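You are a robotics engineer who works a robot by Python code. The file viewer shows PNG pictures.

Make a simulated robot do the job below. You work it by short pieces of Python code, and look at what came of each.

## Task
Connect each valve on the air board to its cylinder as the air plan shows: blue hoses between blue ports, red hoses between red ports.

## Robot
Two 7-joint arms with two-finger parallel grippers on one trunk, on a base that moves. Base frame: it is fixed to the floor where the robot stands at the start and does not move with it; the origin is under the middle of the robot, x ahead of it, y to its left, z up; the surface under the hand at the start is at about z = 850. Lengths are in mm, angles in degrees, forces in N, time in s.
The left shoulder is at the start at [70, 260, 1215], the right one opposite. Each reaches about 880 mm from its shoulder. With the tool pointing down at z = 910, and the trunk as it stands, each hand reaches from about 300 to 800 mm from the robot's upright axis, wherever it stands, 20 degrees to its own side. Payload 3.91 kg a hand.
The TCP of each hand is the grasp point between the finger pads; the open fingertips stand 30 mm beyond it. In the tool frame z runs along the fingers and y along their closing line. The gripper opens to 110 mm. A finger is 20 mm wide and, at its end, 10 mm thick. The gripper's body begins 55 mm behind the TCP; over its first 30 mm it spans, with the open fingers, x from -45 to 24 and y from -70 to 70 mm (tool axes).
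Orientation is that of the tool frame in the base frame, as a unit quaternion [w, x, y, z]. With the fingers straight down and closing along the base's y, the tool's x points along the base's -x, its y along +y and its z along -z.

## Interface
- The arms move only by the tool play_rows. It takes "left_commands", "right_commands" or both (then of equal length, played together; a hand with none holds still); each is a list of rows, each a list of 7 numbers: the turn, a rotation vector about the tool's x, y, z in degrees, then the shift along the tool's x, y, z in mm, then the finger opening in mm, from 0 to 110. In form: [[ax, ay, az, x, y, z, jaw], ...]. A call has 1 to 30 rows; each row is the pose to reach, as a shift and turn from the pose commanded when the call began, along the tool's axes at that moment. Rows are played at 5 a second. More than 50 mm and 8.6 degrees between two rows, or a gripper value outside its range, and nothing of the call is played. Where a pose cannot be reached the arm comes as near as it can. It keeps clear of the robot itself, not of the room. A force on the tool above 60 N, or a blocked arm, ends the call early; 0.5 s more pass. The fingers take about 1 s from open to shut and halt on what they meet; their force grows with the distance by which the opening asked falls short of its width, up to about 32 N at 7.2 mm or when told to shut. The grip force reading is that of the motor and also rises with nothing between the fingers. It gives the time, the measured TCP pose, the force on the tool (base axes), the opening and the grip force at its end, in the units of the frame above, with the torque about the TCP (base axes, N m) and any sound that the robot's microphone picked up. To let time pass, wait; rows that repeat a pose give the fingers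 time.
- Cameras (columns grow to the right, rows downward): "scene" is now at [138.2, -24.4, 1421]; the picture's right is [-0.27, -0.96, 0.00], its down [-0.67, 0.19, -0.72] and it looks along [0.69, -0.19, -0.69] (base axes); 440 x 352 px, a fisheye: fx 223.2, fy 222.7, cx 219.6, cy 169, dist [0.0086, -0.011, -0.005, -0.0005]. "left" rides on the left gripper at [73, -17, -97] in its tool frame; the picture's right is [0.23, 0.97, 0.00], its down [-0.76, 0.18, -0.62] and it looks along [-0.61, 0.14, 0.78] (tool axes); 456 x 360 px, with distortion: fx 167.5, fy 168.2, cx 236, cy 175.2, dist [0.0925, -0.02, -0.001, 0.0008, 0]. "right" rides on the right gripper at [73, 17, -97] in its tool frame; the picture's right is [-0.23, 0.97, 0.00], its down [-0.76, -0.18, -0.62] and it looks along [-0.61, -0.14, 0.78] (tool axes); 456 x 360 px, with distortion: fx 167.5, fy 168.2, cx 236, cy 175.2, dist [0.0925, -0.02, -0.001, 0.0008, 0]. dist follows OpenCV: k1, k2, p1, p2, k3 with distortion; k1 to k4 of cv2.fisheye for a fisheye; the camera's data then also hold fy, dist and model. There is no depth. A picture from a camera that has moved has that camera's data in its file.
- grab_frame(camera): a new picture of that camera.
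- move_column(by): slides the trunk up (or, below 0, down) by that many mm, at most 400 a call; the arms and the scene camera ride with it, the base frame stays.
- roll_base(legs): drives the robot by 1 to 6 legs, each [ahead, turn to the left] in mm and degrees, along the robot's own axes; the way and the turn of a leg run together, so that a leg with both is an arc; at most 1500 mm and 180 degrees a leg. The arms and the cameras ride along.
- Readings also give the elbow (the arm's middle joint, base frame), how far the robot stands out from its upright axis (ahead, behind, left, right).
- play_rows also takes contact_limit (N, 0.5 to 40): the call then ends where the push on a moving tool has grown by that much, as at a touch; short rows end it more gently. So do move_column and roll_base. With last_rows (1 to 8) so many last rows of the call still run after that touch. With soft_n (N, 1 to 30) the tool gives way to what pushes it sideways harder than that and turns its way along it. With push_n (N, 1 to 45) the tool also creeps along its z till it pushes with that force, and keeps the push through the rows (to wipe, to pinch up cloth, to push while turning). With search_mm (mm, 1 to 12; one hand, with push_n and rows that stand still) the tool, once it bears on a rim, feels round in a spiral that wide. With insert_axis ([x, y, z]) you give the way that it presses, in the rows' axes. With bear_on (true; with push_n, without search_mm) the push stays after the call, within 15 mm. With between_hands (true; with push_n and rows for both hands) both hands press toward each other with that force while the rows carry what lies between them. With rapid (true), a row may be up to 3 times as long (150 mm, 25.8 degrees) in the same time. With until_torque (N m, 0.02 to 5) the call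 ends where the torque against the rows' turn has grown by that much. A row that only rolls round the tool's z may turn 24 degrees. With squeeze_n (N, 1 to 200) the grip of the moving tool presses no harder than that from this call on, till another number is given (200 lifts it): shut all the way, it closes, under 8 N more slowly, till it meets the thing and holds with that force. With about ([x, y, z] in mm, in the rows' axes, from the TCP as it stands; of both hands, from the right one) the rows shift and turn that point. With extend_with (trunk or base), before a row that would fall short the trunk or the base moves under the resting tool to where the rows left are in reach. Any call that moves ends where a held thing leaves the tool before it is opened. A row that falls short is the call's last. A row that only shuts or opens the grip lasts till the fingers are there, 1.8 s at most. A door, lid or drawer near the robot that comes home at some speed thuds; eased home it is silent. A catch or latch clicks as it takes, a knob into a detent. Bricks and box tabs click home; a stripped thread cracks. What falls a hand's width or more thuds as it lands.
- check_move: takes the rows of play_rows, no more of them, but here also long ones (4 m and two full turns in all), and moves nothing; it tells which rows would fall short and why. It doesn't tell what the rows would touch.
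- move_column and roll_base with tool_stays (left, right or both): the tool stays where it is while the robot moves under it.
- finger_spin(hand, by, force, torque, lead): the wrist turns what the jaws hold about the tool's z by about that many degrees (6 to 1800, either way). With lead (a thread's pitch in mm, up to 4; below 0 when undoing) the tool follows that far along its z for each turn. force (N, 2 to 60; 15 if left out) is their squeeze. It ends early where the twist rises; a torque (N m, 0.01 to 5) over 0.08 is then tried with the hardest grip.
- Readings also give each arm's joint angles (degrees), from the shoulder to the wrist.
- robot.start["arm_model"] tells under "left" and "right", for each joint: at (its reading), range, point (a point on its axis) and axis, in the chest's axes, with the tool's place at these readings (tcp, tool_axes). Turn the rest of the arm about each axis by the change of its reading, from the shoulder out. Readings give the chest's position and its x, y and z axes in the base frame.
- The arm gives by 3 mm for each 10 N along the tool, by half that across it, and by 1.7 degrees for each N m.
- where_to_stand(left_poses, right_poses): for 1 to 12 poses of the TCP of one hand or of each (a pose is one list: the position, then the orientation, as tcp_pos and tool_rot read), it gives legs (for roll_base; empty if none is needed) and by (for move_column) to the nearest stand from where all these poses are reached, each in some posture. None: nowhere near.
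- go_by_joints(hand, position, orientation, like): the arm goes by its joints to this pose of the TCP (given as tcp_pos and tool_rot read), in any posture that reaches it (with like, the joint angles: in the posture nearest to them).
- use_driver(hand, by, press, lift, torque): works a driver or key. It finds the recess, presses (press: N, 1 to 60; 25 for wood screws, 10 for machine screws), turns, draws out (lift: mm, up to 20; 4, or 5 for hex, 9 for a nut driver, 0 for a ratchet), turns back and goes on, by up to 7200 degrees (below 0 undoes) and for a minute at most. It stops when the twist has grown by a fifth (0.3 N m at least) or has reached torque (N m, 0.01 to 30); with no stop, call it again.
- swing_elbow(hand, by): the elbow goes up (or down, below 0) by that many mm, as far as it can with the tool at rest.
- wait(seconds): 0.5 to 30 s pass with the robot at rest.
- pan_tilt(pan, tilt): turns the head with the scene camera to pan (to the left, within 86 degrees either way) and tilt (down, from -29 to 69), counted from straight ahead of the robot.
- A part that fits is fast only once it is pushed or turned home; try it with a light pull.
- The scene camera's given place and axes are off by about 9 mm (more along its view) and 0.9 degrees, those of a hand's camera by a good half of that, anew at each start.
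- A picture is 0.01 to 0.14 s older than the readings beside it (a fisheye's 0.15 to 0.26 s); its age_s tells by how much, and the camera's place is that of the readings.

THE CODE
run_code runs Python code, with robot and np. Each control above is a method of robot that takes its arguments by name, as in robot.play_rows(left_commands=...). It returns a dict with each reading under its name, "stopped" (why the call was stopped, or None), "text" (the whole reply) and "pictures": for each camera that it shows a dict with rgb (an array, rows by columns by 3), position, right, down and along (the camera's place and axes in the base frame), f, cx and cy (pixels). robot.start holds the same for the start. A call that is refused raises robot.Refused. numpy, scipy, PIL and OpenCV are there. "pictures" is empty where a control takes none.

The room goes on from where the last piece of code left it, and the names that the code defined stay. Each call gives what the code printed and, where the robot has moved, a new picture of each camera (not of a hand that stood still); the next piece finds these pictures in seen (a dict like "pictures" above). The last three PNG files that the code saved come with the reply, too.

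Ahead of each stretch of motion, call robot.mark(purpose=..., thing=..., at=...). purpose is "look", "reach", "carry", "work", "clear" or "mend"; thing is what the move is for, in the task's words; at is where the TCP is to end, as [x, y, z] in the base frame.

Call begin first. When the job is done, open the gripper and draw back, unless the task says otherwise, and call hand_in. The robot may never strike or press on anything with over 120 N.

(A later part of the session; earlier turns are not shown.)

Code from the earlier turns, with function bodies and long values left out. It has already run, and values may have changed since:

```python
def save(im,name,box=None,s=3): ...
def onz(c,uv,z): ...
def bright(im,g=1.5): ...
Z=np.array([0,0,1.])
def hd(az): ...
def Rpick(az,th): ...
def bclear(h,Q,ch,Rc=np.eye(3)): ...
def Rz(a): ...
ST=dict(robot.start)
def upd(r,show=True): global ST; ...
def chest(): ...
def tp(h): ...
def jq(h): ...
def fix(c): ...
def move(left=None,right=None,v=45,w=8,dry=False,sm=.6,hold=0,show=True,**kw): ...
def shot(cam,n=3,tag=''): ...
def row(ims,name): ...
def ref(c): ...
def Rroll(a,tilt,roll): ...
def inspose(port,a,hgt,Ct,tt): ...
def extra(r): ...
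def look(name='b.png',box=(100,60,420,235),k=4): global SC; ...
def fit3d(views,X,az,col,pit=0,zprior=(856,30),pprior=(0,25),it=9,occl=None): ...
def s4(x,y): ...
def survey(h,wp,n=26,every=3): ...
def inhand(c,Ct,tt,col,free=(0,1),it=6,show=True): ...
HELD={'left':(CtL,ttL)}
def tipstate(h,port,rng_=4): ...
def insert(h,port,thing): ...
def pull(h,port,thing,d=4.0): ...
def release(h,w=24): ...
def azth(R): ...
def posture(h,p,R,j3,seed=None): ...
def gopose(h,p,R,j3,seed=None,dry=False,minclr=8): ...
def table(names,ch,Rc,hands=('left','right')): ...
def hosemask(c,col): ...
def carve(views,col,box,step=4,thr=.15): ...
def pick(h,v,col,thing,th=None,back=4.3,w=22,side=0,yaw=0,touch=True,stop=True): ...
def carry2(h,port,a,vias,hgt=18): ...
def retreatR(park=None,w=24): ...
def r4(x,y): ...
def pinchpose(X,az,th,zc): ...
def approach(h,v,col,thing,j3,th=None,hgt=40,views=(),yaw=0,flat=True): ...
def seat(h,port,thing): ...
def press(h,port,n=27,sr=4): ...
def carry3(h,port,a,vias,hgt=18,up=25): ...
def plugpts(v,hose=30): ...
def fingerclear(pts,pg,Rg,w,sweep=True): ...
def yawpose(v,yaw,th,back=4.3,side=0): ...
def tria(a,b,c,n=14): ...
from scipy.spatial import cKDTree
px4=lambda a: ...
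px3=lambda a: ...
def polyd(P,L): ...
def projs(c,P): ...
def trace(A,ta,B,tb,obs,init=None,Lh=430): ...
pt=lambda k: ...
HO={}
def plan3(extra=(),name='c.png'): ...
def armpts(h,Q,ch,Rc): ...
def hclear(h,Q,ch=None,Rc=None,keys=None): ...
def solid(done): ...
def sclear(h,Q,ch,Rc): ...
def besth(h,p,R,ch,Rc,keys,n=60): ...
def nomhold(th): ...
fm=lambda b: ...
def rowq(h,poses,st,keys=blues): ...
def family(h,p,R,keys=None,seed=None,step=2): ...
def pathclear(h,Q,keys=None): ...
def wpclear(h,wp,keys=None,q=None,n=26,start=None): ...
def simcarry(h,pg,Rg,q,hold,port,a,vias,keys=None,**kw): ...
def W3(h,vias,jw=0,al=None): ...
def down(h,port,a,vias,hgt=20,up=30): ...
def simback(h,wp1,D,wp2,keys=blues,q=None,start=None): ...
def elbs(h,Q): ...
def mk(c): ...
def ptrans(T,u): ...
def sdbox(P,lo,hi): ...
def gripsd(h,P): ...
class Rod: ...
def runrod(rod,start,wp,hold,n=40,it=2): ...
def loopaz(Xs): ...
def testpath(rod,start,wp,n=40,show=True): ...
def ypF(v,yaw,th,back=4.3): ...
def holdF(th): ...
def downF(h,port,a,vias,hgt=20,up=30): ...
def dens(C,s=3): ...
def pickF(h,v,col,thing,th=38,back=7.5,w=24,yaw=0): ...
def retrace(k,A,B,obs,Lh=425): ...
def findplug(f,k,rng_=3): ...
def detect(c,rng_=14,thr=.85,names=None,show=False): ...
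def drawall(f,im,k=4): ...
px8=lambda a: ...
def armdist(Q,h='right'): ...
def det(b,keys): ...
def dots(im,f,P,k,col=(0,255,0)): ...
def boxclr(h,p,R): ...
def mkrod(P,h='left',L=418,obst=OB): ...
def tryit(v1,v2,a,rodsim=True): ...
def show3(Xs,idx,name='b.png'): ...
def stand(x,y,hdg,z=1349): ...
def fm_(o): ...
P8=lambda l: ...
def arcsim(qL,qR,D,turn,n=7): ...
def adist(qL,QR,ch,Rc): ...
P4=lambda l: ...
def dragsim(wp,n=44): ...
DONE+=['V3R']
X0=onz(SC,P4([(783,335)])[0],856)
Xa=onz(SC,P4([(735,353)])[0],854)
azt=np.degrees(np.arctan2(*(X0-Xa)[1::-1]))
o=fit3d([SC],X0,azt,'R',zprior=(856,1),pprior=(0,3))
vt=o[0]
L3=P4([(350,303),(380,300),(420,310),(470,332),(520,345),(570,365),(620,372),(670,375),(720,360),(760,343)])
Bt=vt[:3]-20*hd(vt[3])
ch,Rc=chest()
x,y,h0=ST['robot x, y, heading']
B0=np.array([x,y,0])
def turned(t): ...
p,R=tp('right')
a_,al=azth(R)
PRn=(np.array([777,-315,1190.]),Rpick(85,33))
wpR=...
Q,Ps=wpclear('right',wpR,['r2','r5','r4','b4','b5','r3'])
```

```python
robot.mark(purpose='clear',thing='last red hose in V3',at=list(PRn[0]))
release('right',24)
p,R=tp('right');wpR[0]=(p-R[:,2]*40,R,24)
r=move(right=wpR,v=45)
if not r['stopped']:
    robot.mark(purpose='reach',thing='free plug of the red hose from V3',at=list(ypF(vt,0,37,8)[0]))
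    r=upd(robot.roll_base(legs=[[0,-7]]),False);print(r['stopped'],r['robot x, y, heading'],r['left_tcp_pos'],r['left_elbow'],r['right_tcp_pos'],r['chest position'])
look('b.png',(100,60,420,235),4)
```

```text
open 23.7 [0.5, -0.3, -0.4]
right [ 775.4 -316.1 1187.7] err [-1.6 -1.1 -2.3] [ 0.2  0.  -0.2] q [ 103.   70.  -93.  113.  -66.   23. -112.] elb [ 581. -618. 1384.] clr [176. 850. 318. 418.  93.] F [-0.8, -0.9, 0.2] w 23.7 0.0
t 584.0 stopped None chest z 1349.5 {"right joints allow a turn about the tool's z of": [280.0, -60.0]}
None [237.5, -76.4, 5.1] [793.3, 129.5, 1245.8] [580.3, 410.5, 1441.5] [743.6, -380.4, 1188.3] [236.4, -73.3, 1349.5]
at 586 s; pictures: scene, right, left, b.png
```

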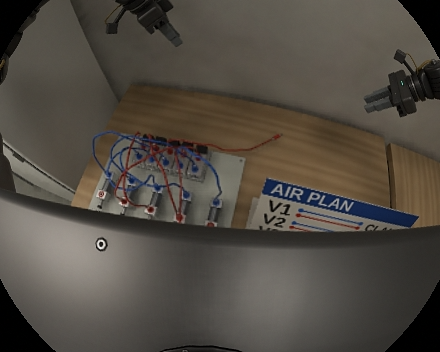

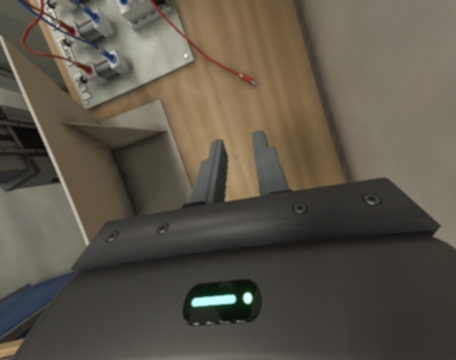

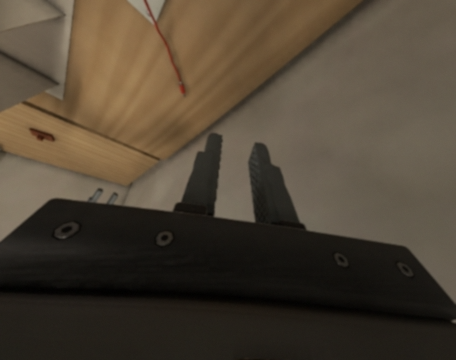

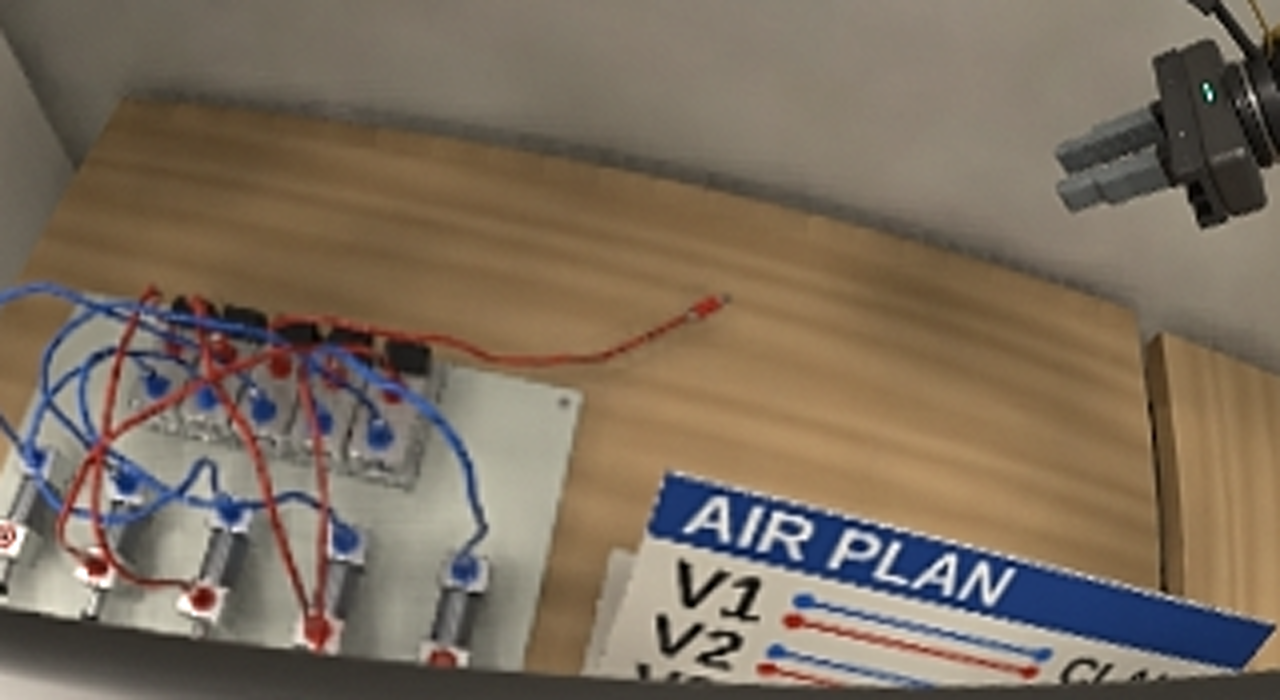

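```python
cR=shot('right');print(detect(cR,3));cR=ref(cR);cL=shot('left')
o=fit3d([SC,cR,cL],vt[:3],vt[3],'R',zprior=(856,2),pprior=(0,5));vt=o[0];row(o[1],'a.png')
L3=P4([(280,323),(320,320),(380,332),(440,340),(490,358),(550,362),(600,357),(650,336),(685,318)])
Bt=vt[:3]-20*hd(vt[3]);C=HO['r3']
HO['r3']=trace(pt('V3R'),Z,Bt,-hd(vt[3]),[(SC,L3),(fix(cR),np.array([(155,2),(172,20),(190,42),(205,56),(222,67),(236,74)],float))],init=C[(np.array([.17,.33,.5,.67,.83])*len(C)).astype(int)],Lh=420);print(HO['r3'][::7].round())
ch,Rc=chest();allk=['b4','r5','b5','r2','b3','r3']
for yaw in (-10,0):
    pg,Rg=ypF(vt,yaw,37,8);print(yaw,fm_(besth('left',pg,Rg,ch,Rc,allk[:-1])))
    qa=gopose('left',pg+[0,0,45],Rg,-108,seed=[63,-4,-103,62,-30,-13,80],dry=True);pathclear('left',np.linspace(jq('left'),qa,20),allk);print(armdist(np.linspace(jq('left'),qa,20),'left'))
    wpclear('left',[(pg,Rg,24)],allk,qa,start=(pg+[0,0,45],Rg))
```

```text
{}
plug [ 802.6 -189.6  855.2  -51.7    0.2] sd [0.2 0.3 0.4 0.9 1.7] fit [0.284, 0.07, 0.069]
len 422 top [663. 112. 979.] err [np.float64(0.5), np.float64(0.5)]
[[ 656.  151.  935.]
 [ 659.  142.  968.]
 [ 663.  112.  979.]
 [ 666.   68.  973.]
 [ 670.   27.  959.]
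 [ 678.   -6.  938.]
 [ 692.  -35.  911.]
 [ 709.  -71.  891.]
 [ 729. -112.  881.]
 [ 762. -147.  864.]]
-10 (19, [52, 59, 33, 67, 50], [64, -4, -102, 62, -30, -13, 78], [173, 339, 138, 104, 112], 37)
goto left [  73.   -4. -108.   70.  -30.  -13.   89.] elb [ 641.  170. 1227.] minclr [186.  97. 156. 151.  71.] path [[823.0, 68.0, 1174.0], [836.0, -18.0, 1075.0], [821.0, -106.0, 982.0]]
  clr [186.  97. 156.  71.] so 82 jm [ 64.  19.  39.  46.  13. 100.  79.] {'b4': (90, 19), 'r5': (106, 19), 'b5': (82, 19), 'r2': (115, 19), 'b3': (91, 19), 'r3': (42, 19)} of 20 q [  73.   -4. -108.   70.  -30.  -13.   89.]
238.0
ok  clr [173. 330. 143. 112.] so 37 jm [ 98.  17.  36.  60.  54. 102.  83.] {'b4': (60, 25), 'r5': (73, 25), 'b5': (54, 25), 'r2': (84, 25), 'b3': (70, 25), 'r3': (0, 25)} of 26 q [  68.   -6. -111.   62.  -26.  -10.   85.]
0 (18, [46, 57, 35, 66, 53], [64, -5, -105, 65, -29, -22, 89], [167, 342, 137, 90, 123], 37)
goto left [  72.   -5. -109.   72.  -31.  -22.  100.] elb [ 641.  165. 1226.] minclr [167.  97. 154. 151.  74.] path [[824.0, 68.0, 1172.0], [838.0, -18.0, 1072.0], [821.0, -107.0, 980.0]]
  clr [167.  97. 154.  74.] so 82 jm [64. 18. 38. 46. 13. 93. 72.] {'b4': (84, 19), 'r5': (104, 19), 'b5': (82, 19), 'r2': (113, 19), 'b3': (92, 19), 'r3': (45, 19)} of 20 q [  72.   -5. -109.   72.  -31.  -22.  100.]
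230.0
ok  clr [164. 336. 141. 123.] so 37 jm [98. 17. 35. 63. 53. 93. 72.] {'b4': (54, 25), 'r5': (70, 25), 'b5': (54, 25), 'r2': (82, 25), 'b3': (71, 25), 'r3': (0, 25)} of 26 q [  68.   -6. -112.   65.  -26.  -20.   95.]
at 586 s; pictures: a.png
```

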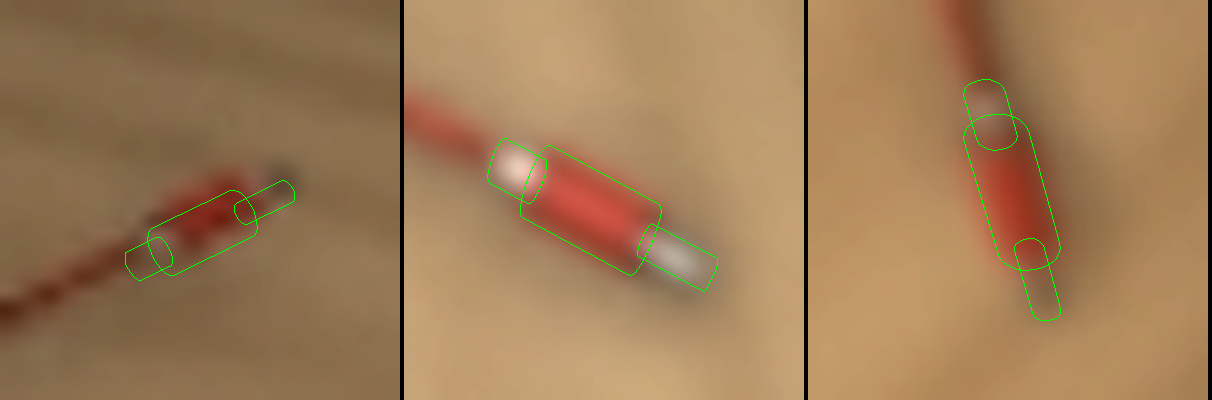

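```python
yaw=0;pg,Rg=ypF(vt,yaw,37,8);qp=posture('left',pg,Rg,-108,[68,-6,-112,65,-26,-20,95])
HELD['left']=holdF(37);print(HELD['left'])
O=np.vstack([C for k_,C in HO.items() if k_!='r3']);OB=[(cKDTree(O),O)]
rod=Rod(HO['r3'],Z,150,.8,418,'left',OB)
for i in range(5): rod.step(pg,Rg,HELD['left'],3)
keys=['r1','r2','r5','b1','b2','b3','b4','b5'];sh=-187*Rc[:,0]*[1,1,0]
chB=ch+sh
for a in (-30,-45,-60,-75):
    p1,R1=inspose('GATER',a+180,-14,*HELD['left']);print(a,fm_(besth('left',p1,R1,chB,Rc,keys)))
def tryF(v1,v2,a,rodsim=True):
    wp1=[(pg+[-3,5,30],Rg,0)]+W3('left',v1);wp2=downF('left','GATER',a,v2)
    Q,Q2=simback('left',wp1,187,wp2,keys,qp,start=(pg,Rg))
    if rodsim:
        r1_,X1=testpath(rod,(pg,Rg),wp1,34)
        e=(wp1[-1][0]+sh,wp1[-1][1]);r2_,X2=testpath(r1_,wp1[-1][:2],[(*e,0)],12)
        r3_,X3=testpath(r2_,e,wp2+[(wp2[-1][0]-[0,0,34],wp2[-1][1],0)],28)
        Xs=np.vstack([X1,X2,X3]);print('stretch',(np.linalg.norm(np.diff(Xs,axis=1),axis=2).sum(1)-418).round()[::3]);return Xs
V1_=[(775,-135,1000,-48,36,175),(748,-65,1120,-52,31,130),(705,35,1175,-58,30,60),(665,122,1168,-60,31,0)]
V2_=[(445,215,1150,-55,36,0),(435,310,1070,-50,45,0)]
Xs=tryF(V1_,V2_,-45);show3(Xs,list(range(0,len(Xs),6))+[len(Xs)-1])
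```

```text
(array([ 2.1,  0. , 28.3]), array([-0.8,  0. ,  0.6]))
-30 (30, [163, 238, 82, 136, 183, 69, 277, 114], [2, 73, -44, 107, -5, -1, -124], [436, 139, 322, 27, 536], 63)
-45 (30, [178, 238, 86, 140, 185, 66, 279, 116], [41, 76, -89, 98, -2, 16, -125], [462, 119, 325, 27, 520], 67)
-60 (30, [181, 236, 90, 141, 184, 63, 279, 116], [34, 72, -70, 88, -25, 30, -141], [485, 83, 317, 27, 494], 68)
-75 (21, [184, 234, 92, 139, 179, 58, 279, 115], [69, 66, -117, 79, -15, 46, -143], [488, 42, 310, 27, 467], 68)
ok  clr [152.  48. 149. 126.] so 60 jm [57. 19. 35. 10. 33. 87. 68.] {'r1': (101, 0), 'r2': (91, 0), 'r5': (82, 0), 'b1': (136, 0), 'b2': (106, 0), 'b3': (71, 0), 'b4': (66, 0), 'b5': (59, 0)} of 26 q [ 113.   44. -112.  134.  -46.   -4.  -67.]
  crossing [98. 87. 81. 74. 74. 75. 79. 88.] hand at [ 479.  105. 1168.]
ok  clr [251. 119. 215. 452.] so 67 jm [ 57.  62.  14.   7.  38. 100.  53.] {'r1': (82, 10), 'r2': (88, 0), 'r5': (81, 12), 'b1': (57, 12), 'b2': (79, 4), 'b3': (66, 24), 'b4': (111, 0), 'b5': (95, 14)} of 26 q [  73.   73. -133.   98.   15.   15. -118.]
 az [128, 127, 133, 156, 140, 116, 87, 59, 31] 25 gd [21, 49, 42, 27, 30, 32, 33, 40, 42] tw 29
 az [21, 18, 12] 5 gd [42, 44, 45] tw -13
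 az [6, -12, -24, -31, -38, -41, -49] -58 gd [46, 49, 51, 51, 51, 51, 53] tw -131
stretch [-1. -2. -2. -2. -2. -1. -1. -1. -1. -1.  0.  0.  0.  0.  0. -0. -0. -0. -0. -0. -1. -1. -0.  2.  1.]
at 586 s; pictures: b.png
```

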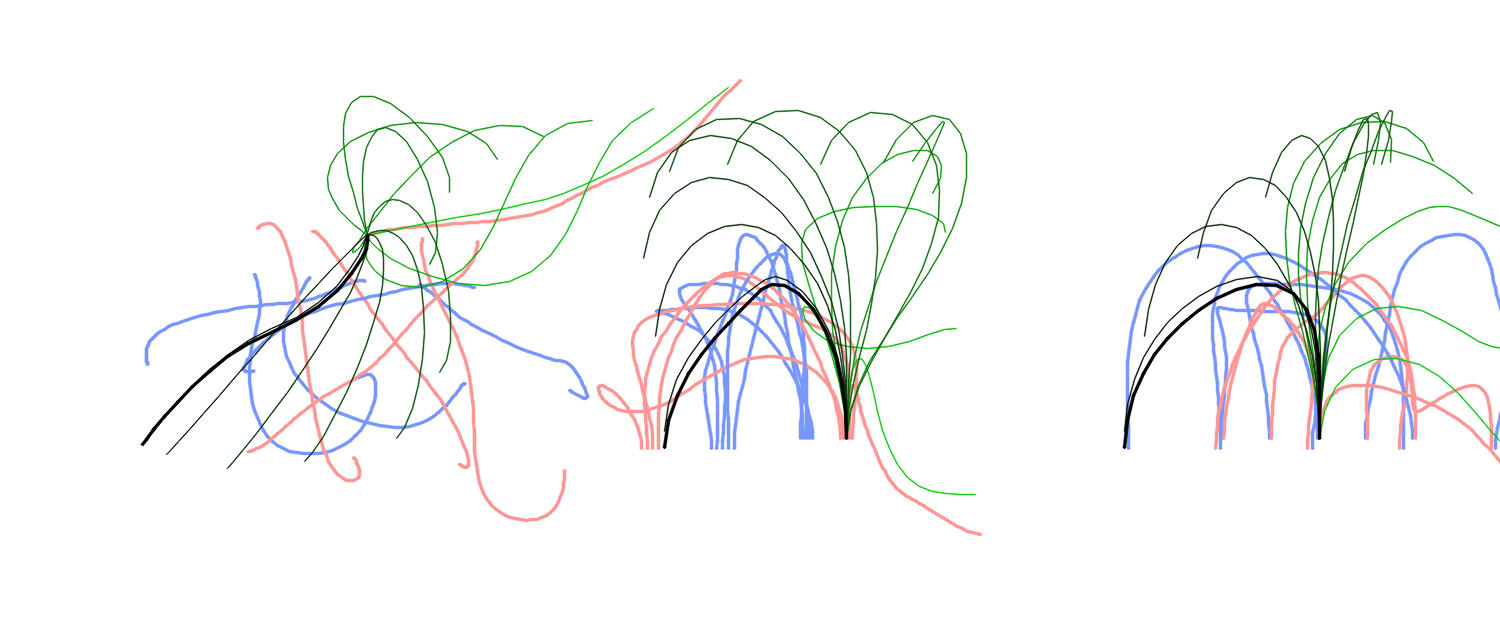

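```python
robot.mark(purpose='reach',thing='free plug of the red hose from V3',at=list(pg))
gopose('left',pg+[0,0,45],Rg,-110,seed=[72,-5,-109,72,-31,-22,100])
cA=shot('left');print(detect(cA,3));look('b.png',(100,60,420,235),4)
o=fit3d([ref(cA)],vt[:3],vt[3],'R',zprior=(856,1),pprior=(0,4));v=o[0]
o2=fit3d([ref(cA),cR],vt[:3],vt[3],'R',zprior=(856,3),pprior=(0,6))
row(o[1]+o2[1],'a.png');print(hclear('left',jq('left')))
```

```text
goto left [  72.   -5. -109.   72.  -31.  -22.  100.] elb [ 641.  165. 1227.] minclr [167.  97. 154. 151.  74.] path [[824.0, 68.0, 1172.0], [838.0, -18.0, 1072.0], [821.0, -107.0, 980.0]]
left [ 791.3 -174.2  923.4] q [  70.   -4. -105.   72.  -33.  -23.   96.] elb [636.8, 168.3, 1215.4] F [0.0, 0.0, -0.4] t 587.7 None None
{}
plug [ 804.2 -190.6  854.9  -52.4    0.6] sd [0.5 0.5 0.5 0.3 0.7] fit [0.146]
plug [ 803.2 -189.8  855.7  -52.6    0. ] sd [0.2 0.2 0.3 0.3 0.6] fit [0.155, 0.078]
{'b3': array([79.3]), 'b1': array([145.]), 'b2': array([114.5]), 'b4': array([77.4]), 'r2': array([103.]), 'r4': array([136.5]), 'r1': array([110.3]), 'b5': array([68.1]), 'r5': array([94.]), 'r3': array([45.])}
at 588 s; pictures: scene, left, b.png, a.png
```

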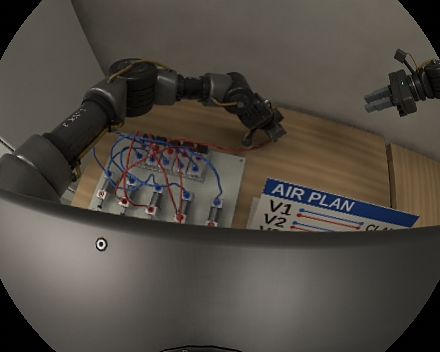

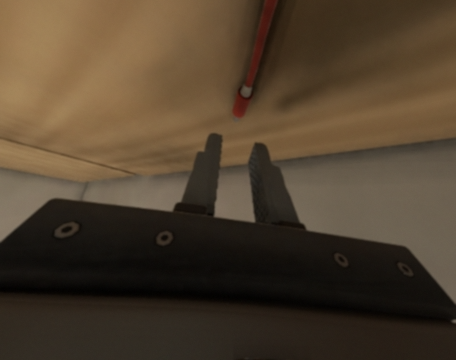

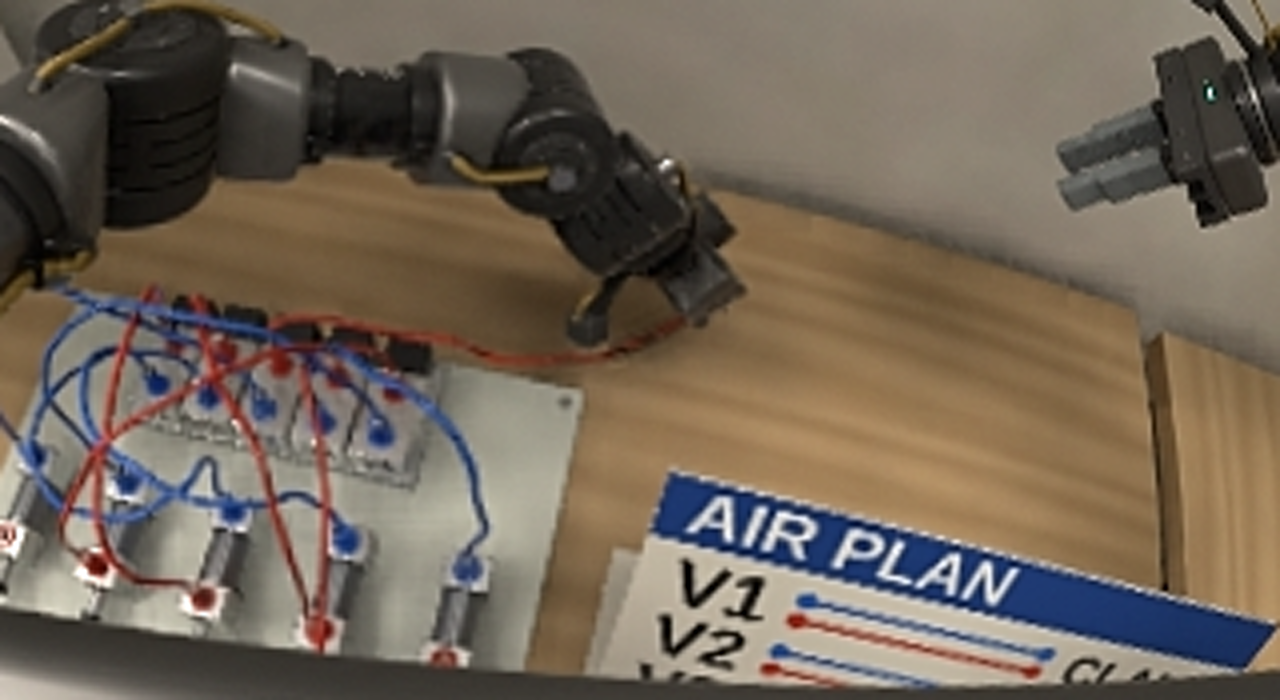

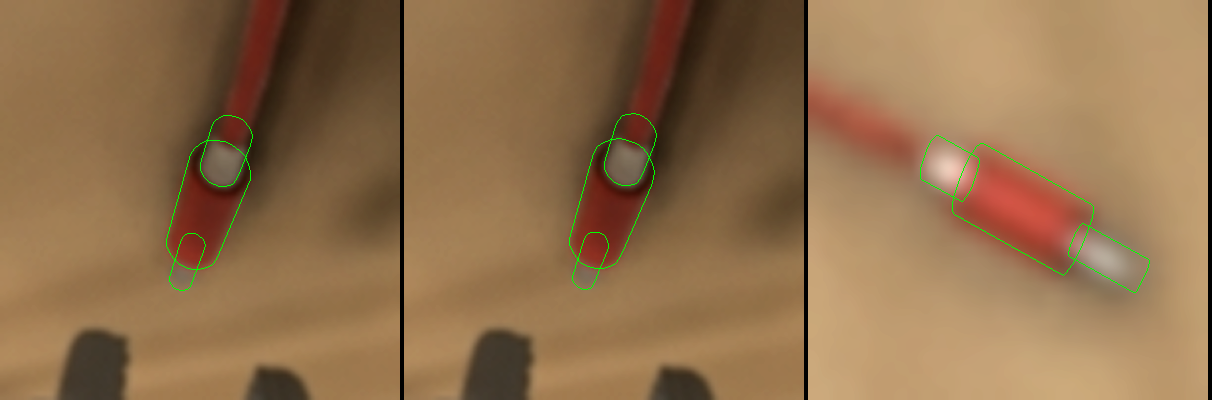

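```python
v=np.array([803.3,-189.9,855.9,-52.5,0.])
c2=pickF('left',v,'R','free plug of the red hose from V3',th=37,back=8,w=24,yaw=0);print(jq('left').round(),ST['left_elbow'],ST['left_gripper_width'])
cR2=shot('right');save(bright(cR2['rgb'],1.3),'c.png',(170,20,330,140),7)
look('b.png',(100,60,420,235),4)
```

```text
before descent, off by [-0.4 -1.1  0.9]
down, off by [-0.3  0.7  1.1] touch
left jaw 10.9 31.6 F [0.9, 0.0, 0.4] None
depth off nominal -1.2
held [-0.4  0.  31. ] alpha -53.0 finger corner to sleeve end 5.1
[  66.   -5. -106.   64.  -28.  -20.   90.] [621.5, 157.5, 1186.9] 10.9
at 592 s; pictures: scene, left, a.png, c.png, b.png
```

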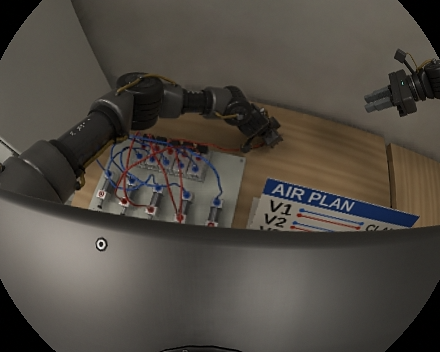

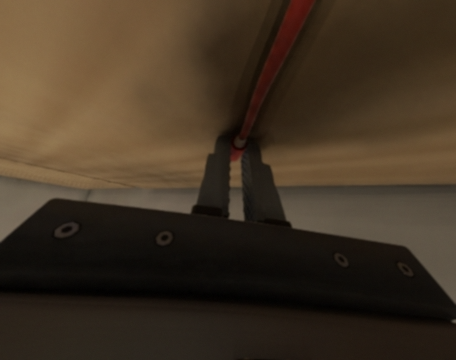

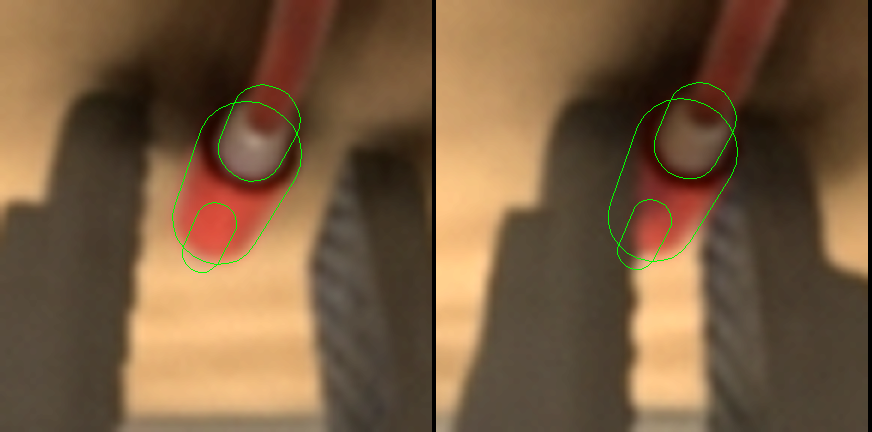

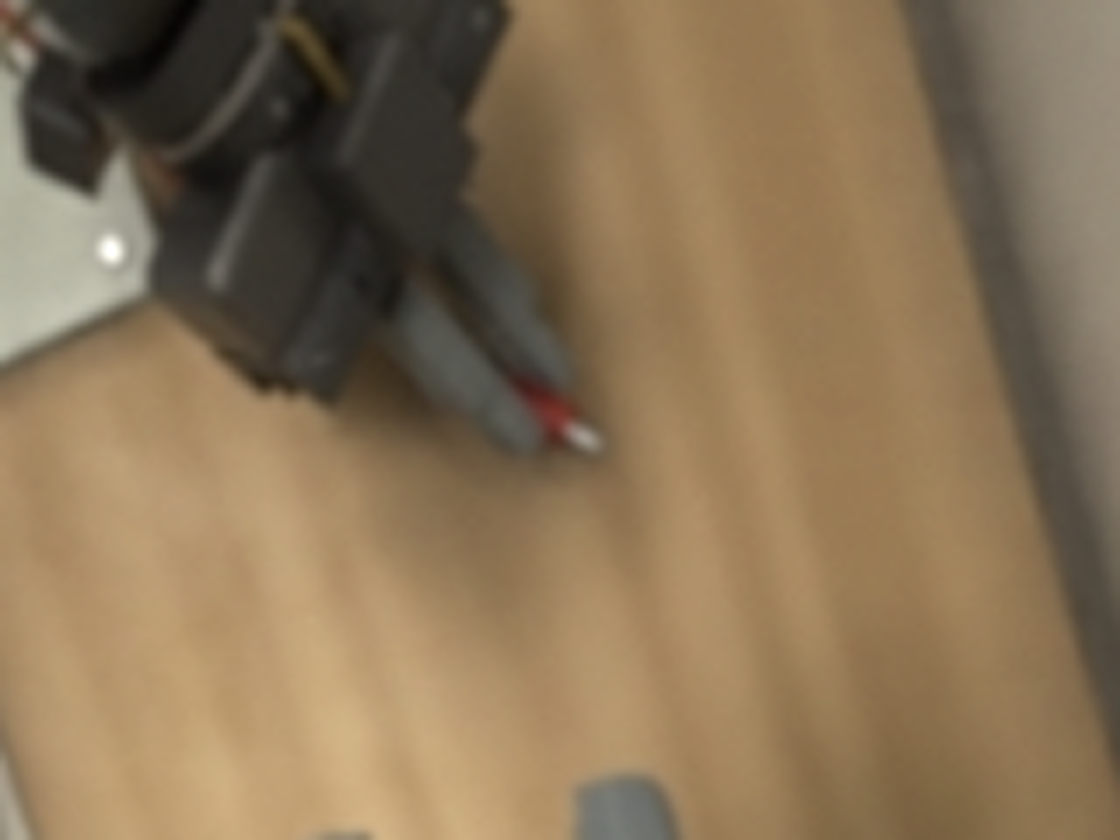

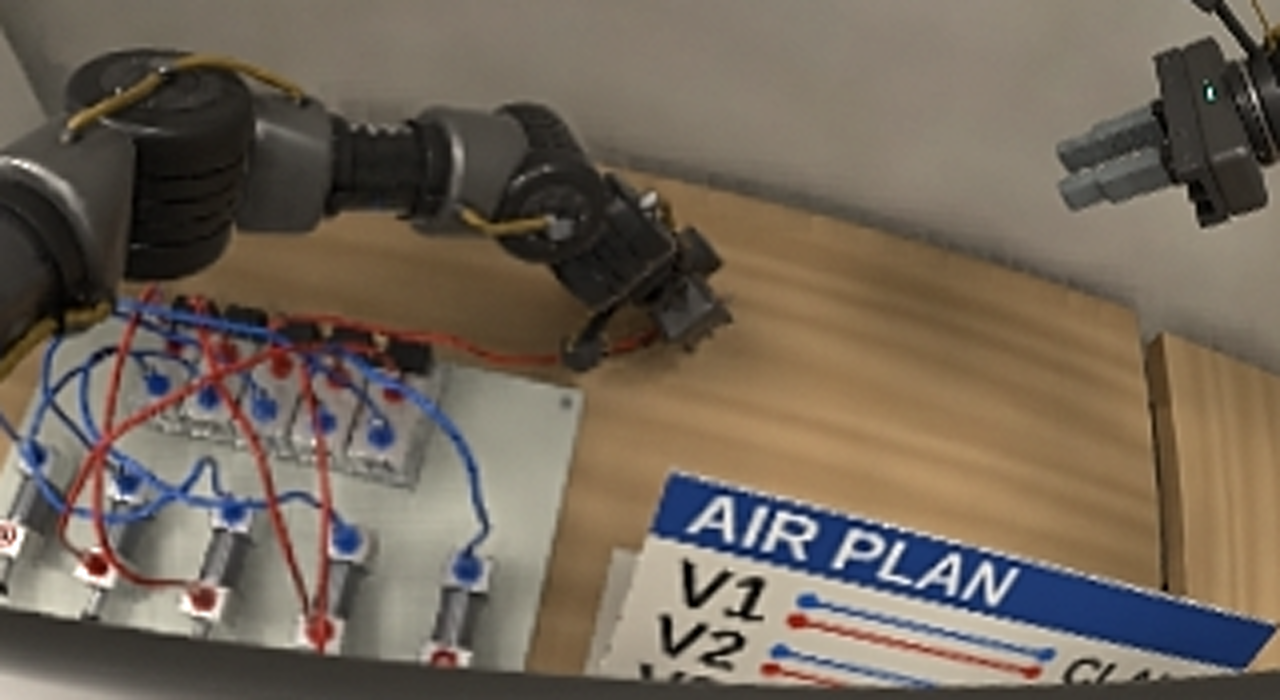

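```python
HOr3=HO.pop('r3');p,R=tp('left')
wp1=[(p+[-3,5,30],R,0)]+W3('left',V1_);wp2=downF('left','GATER',-45,V2_)
Q,Q2=simback('left',wp1,187,wp2,keys)
ok=bclear('left',Q,*chest())[0][:,1].min()>25 and min(x.min() for x in hclear('left',Q).values())>25
if ok:
    robot.mark(purpose='carry',thing='red hose from V3 to GATE',at=list(wp2[-1][0]))
    move(left=wp1,v=40)
    look('b.png',(60,0,380,240),4)
```

```text
ok  clr [152.  46. 150. 124.] so 62 jm [59. 20. 39. 11. 30. 87. 69.] {'r1': (94, 0), 'r2': (87, 0), 'r5': (78, 0), 'b1': (129, 0), 'b2': (99, 0), 'b3': (64, 0), 'b4': (65, 0), 'b5': (52, 0)} of 26 q [ 111.   45. -108.  133.  -49.   -3.  -67.]
  crossing [98. 87. 81. 74. 74. 75. 79. 88.] hand at [ 479.  105. 1168.]
ok  clr [250. 118. 217. 452.] so 70 jm [ 59.  61.  18.   7.  35. 100.  53.] {'r1': (82, 10), 'r2': (88, 0), 'r5': (81, 12), 'b1': (57, 12), 'b2': (79, 4), 'b3': (66, 25), 'b4': (111, 0), 'b5': (95, 14)} of 26 q [  72.   74. -129.   99.   12.   15. -119.]
left [ 664.8  122.7 1164.9] err [-0.2  0.7 -3.1] [-0.1 -0.2 -0.2] q [ 110.   45. -107.  134.  -50.   -4.  -67.] elb [ 532.  461. 1438.] clr [256.  45. 217. 316. 264.] F [0.3, 0.3, 0.1] w 10.9 32.0
t 597.5 stopped None chest z 1347.5 {"left joints allow a turn about the tool's z of": [100.0, -240.0]}
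at 598 s; pictures: scene, left, b.png
```

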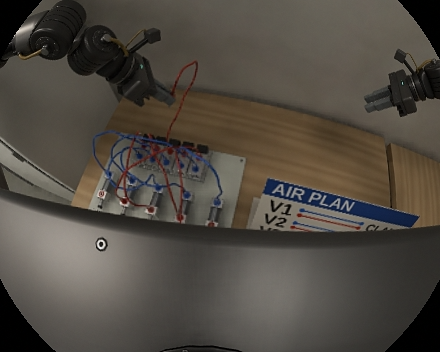

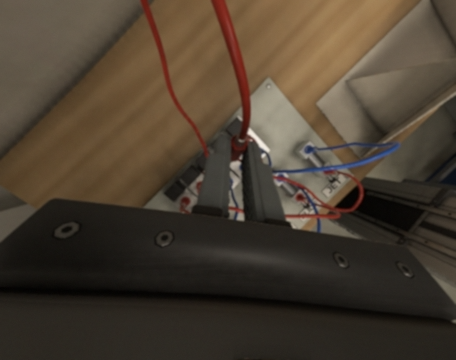

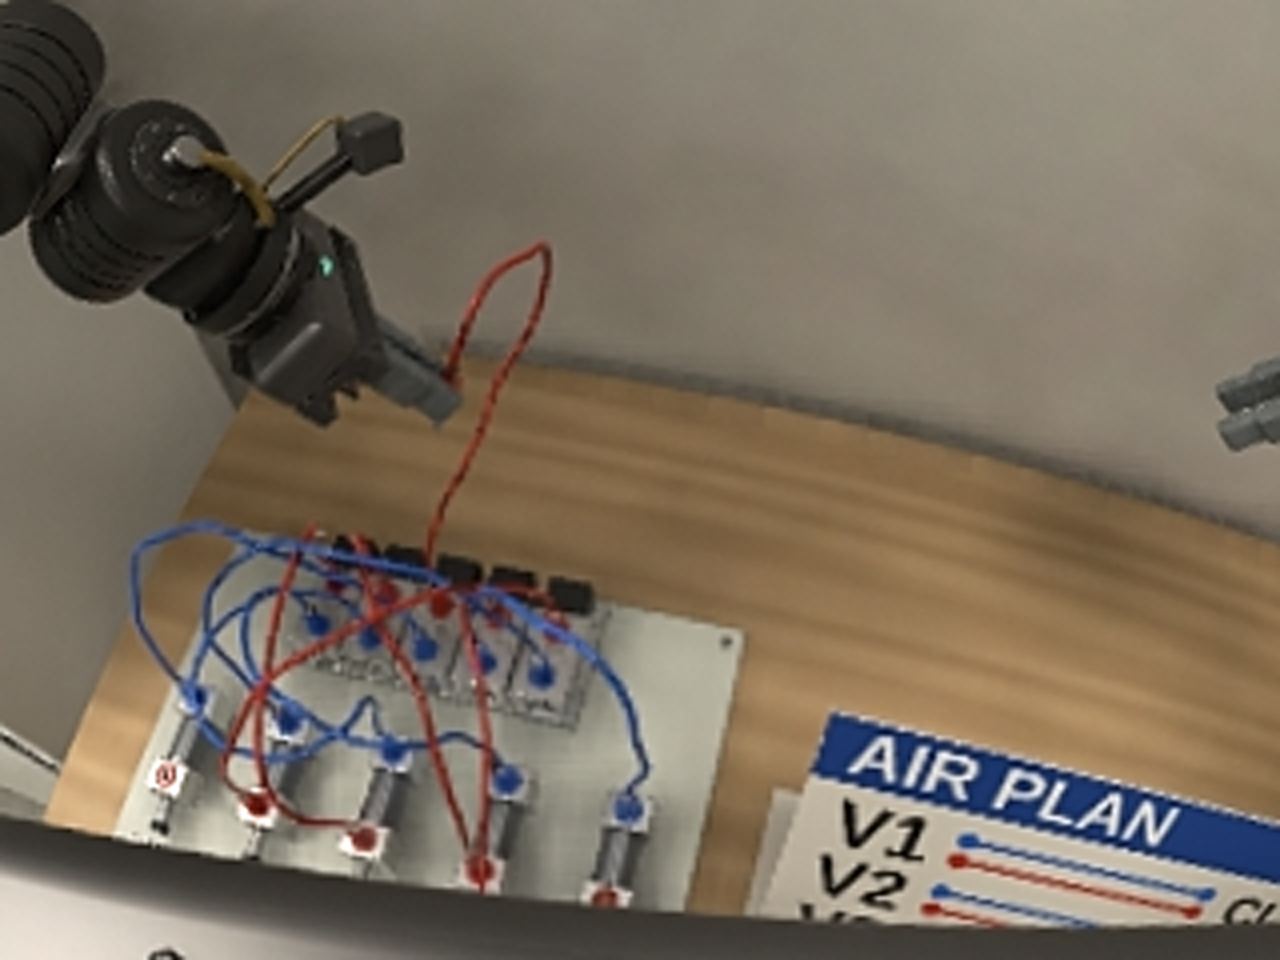

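```python
arcsim(jq('left'),jq('right'),-186,0)
ch,Rc=chest();cr=min(bclear('right',jq('right')[None],ch-186*u*Rc[:,0]*[1,1,0],Rc)[0][0,0] for u in np.linspace(0,1,8));print(cr)
if cr>25:
    r=upd(robot.roll_base(legs=[[-186,0]]),False);print(r['stopped'],r['left_wrist_force'],r['left_tcp_pos'],r['chest position'])
    c=shot('left');print(detect(c,3));d=ref(c);print((d['tp'][0]-tp('left')[0]).round(1))
    look('b.png',(60,0,380,240),4)
```

```text
L sign,cab,wall,hose | R sign,cab,wall [233.  45. 264.  70.  93. 868. 128.] end [ 52. -93.   0.] L tcp [ 479.  105. 1164.] elbL [ 347.  445. 1436.] R tcp [ 559. -397. 1188.]
92.74350162176894
None [0.6, 1.0, 0.0] [483.2, 104.5, 1164.4] [53.7, -91.2, 1348.3]
{}
[-0.6  0.5  0.2]
at 600 s; pictures: scene, right, left, b.png
```

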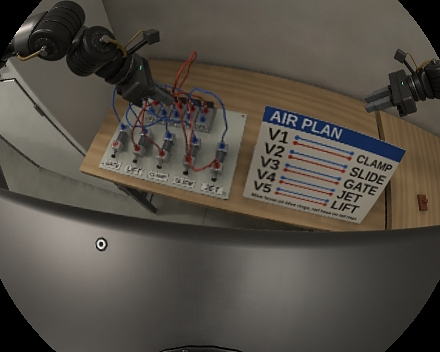

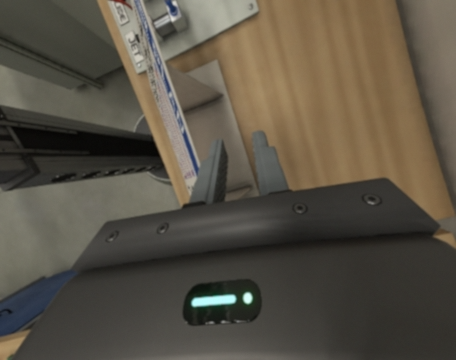

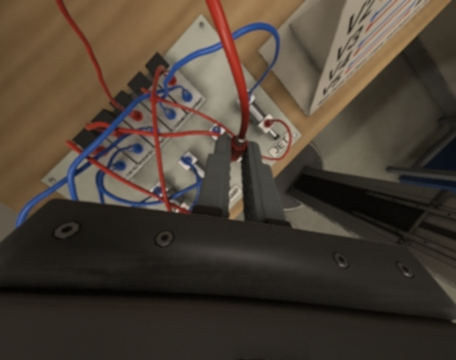

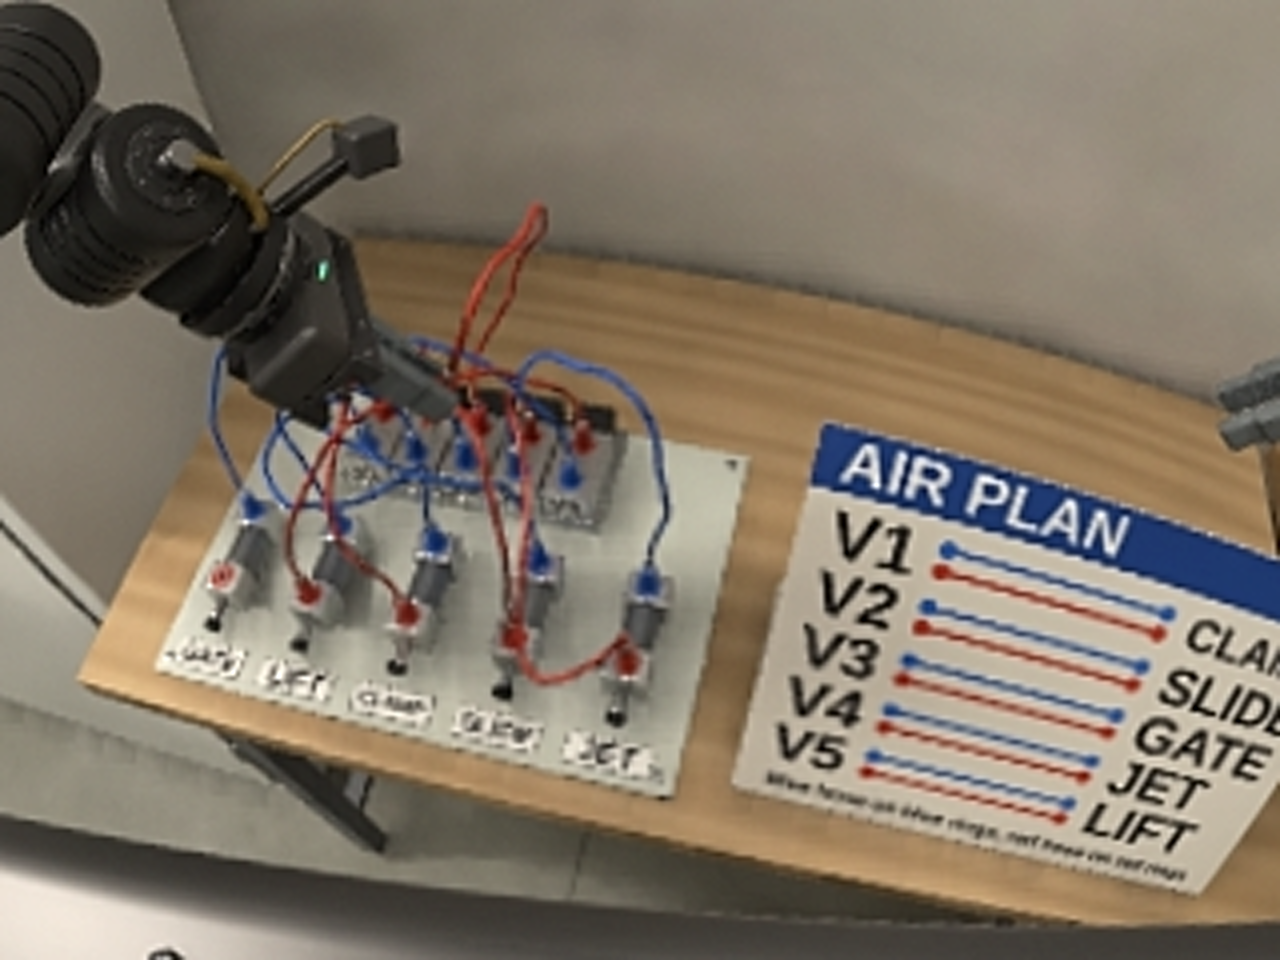

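```python
wp2=downF('left','GATER',-45,V2_,hgt=20,up=30)
Q,Ps=wpclear('left',wp2,keys);move(left=wp2,dry=True)
if min(x.min() for x in hclear('left',Q).values())>15:
    r=move(left=wp2[:3],v=32);print(r['left_wrist_force'])
    if not r['stopped'] and np.linalg.norm(r['left_wrist_force'])<4:
        r=move(left=wp2[3:],v=12,contact_limit=6)
    e,im,c=tipstate('left','GATER');row([im],'a.png')
    look('b.png',(60,0,380,240),4)
```

```text
ok  clr [247. 115. 215. 447.] so 98 jm [ 60.  60.  19.   6.  35. 101.  52.] {'r1': (82, 11), 'r2': (83, 0), 'r5': (81, 13), 'b1': (57, 13), 'b2': (76, 4), 'b3': (69, 25), 'b4': (106, 0), 'b5': (95, 15)} of 26 q [  77.   79. -128.  104.    5.   14. -120.]
pred left 10 rows ok True minclr [258. 116. 216.  65. 453.] q [  77.   79. -128.  104.    5.   14. -120.] elb [ 157.  547. 1307.] jmarg [ 60.  61.  19.   6.  35. 101.  52.]
every row is in reach
left [454.2 365.4 989.5] err [-2.2  1.7 -0.9] [ 0.1 -0.   0.2] q [  76.   83. -120.  108.   -2.   13. -120.] elb [ 130.  551. 1316.] clr [467. 118. 334.  95. 522.] F [0.2, 0.1, -0.3] w 10.9 32.0
t 602.6 stopped None chest z 1348.1 {"left joints allow a turn about the tool's z of": [50.0, -290.0]}
[0.2, 0.1, -0.3]
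left [458.7 363.7 964.2] err [2.2 0.  3.8] [ 0.2 -0.  -0.3] q [  72.   79. -121.  104.    2.   14. -120.] elb [ 154.  546. 1305.] clr [464. 118. 330.  68. 518.] F [-0.9, 0.1, 0.7] w 10.9 32.4
t 604.3 stopped None chest z 1348.1 {"left joints allow a turn about the tool's z of": [50.0, -290.0]}
tip-port [ 0.4  0.8 24.8] tilt [-0.0, 0.0] marks ['V1B', 'V2B', 'CLAMPB', 'JETR', 'SLIDER', 'LIFTR']
at 604 s; pictures: scene, left, a.png, b.png
```

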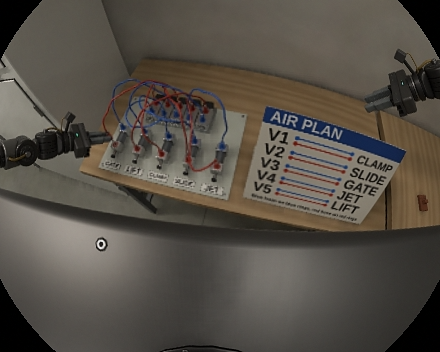

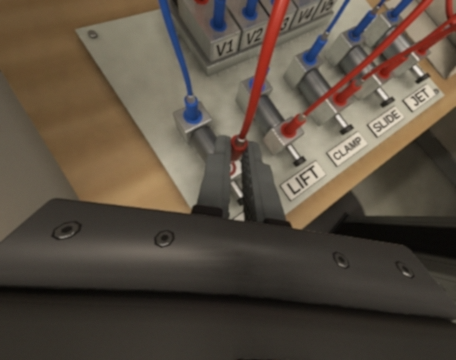

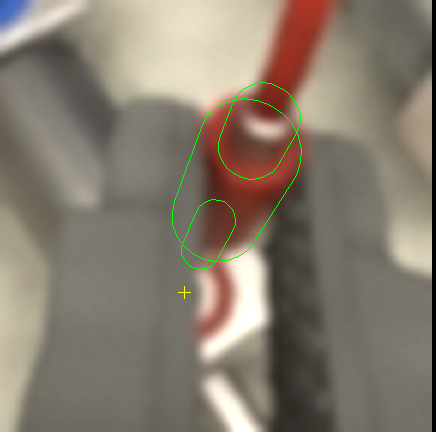

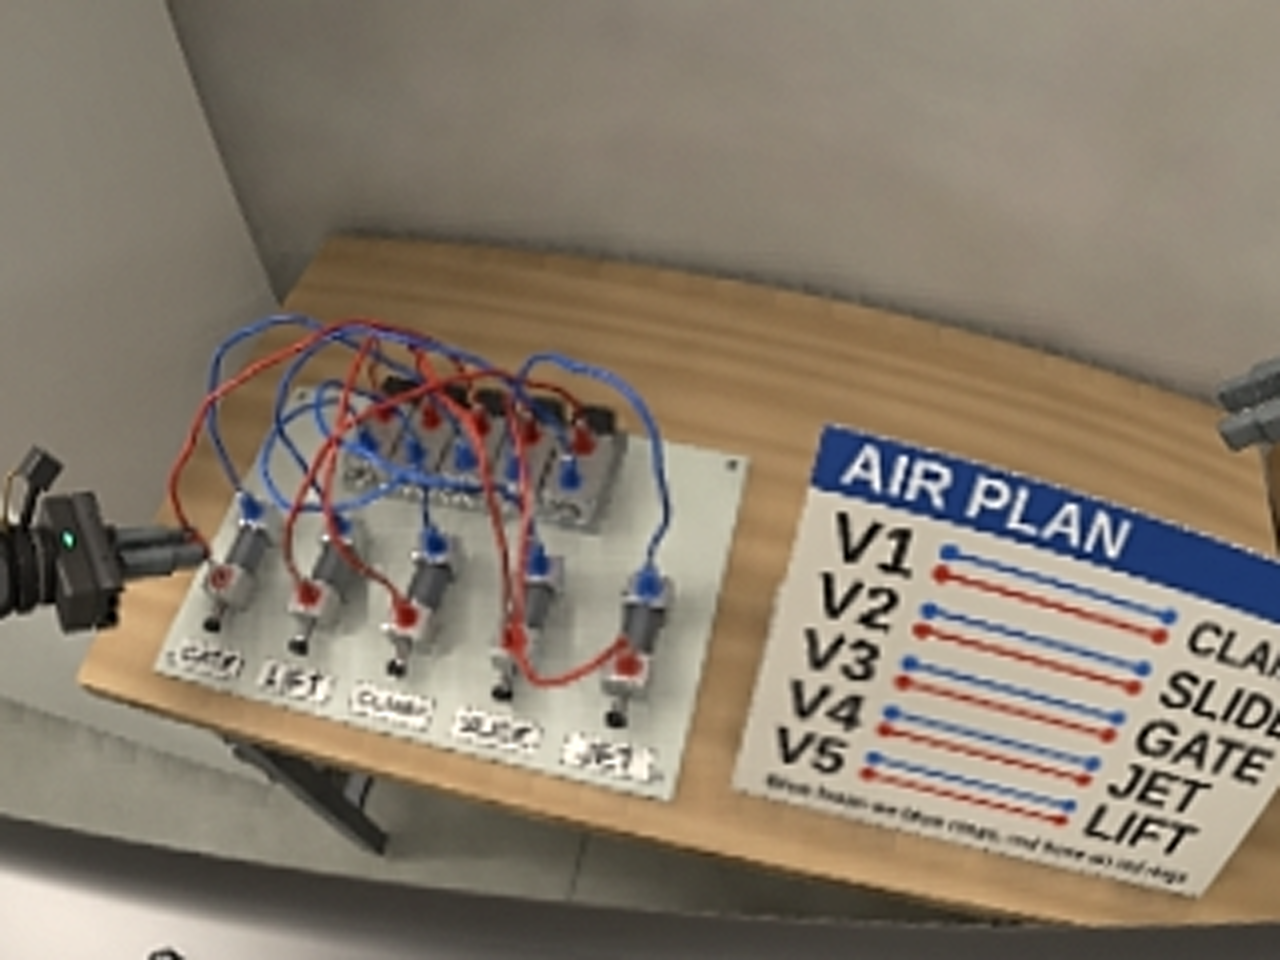

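```python
Ct,tt=HELD['left'];HELD['left']=(np.array([Ct[0],.6,Ct[2]]),tt)
ok=seat('left','GATER','red hose');print(ok)
look('b.png',(80,60,260,200),7)
```

```text
tip-port [-0.3 -0.2 24.1] tilt [-0.0, 0.0] marks ['V1B', 'V2B', 'CLAMPB', 'SLIDEB', 'LIFTR']
tip-port [ 0.4 -0.7  2.2] tilt [-0.0, 0.0] marks ['CLAMPB', 'SLIDEB', 'CLAMPR', 'LIFTR']
{'left_mean force': [-1.45, 1.54, 7.69], 'right_mean force': [-0.03, -0.06, -0.09], 'the left tool went since the first touch': [-0.7, 1.3, -11.6], 'heard': 'snap'} | stopped in row 3 (left hand): it sank and bears again, or is held from two sides; the commanded pose is now the measured one 609.6 [-2.3, -1.4, 2.3] 10.9
tip-port [  0.4  -1.  -14.6] tilt [0.04, -0.04] marks ['CLAMPB', 'GATEB', 'CLAMPR', 'LIFTR']
pull [-2.77, -2.58, -3.79] [-2.7, -2.5, -3.4] None None
tip-port [  0.5  -1.1 -14.7] tilt [0.04, -0.04] marks ['CLAMPB', 'GATEB', 'CLAMPR', 'LIFTR']
holds
True
at 611 s; pictures: scene, left, a.png, b.png
```

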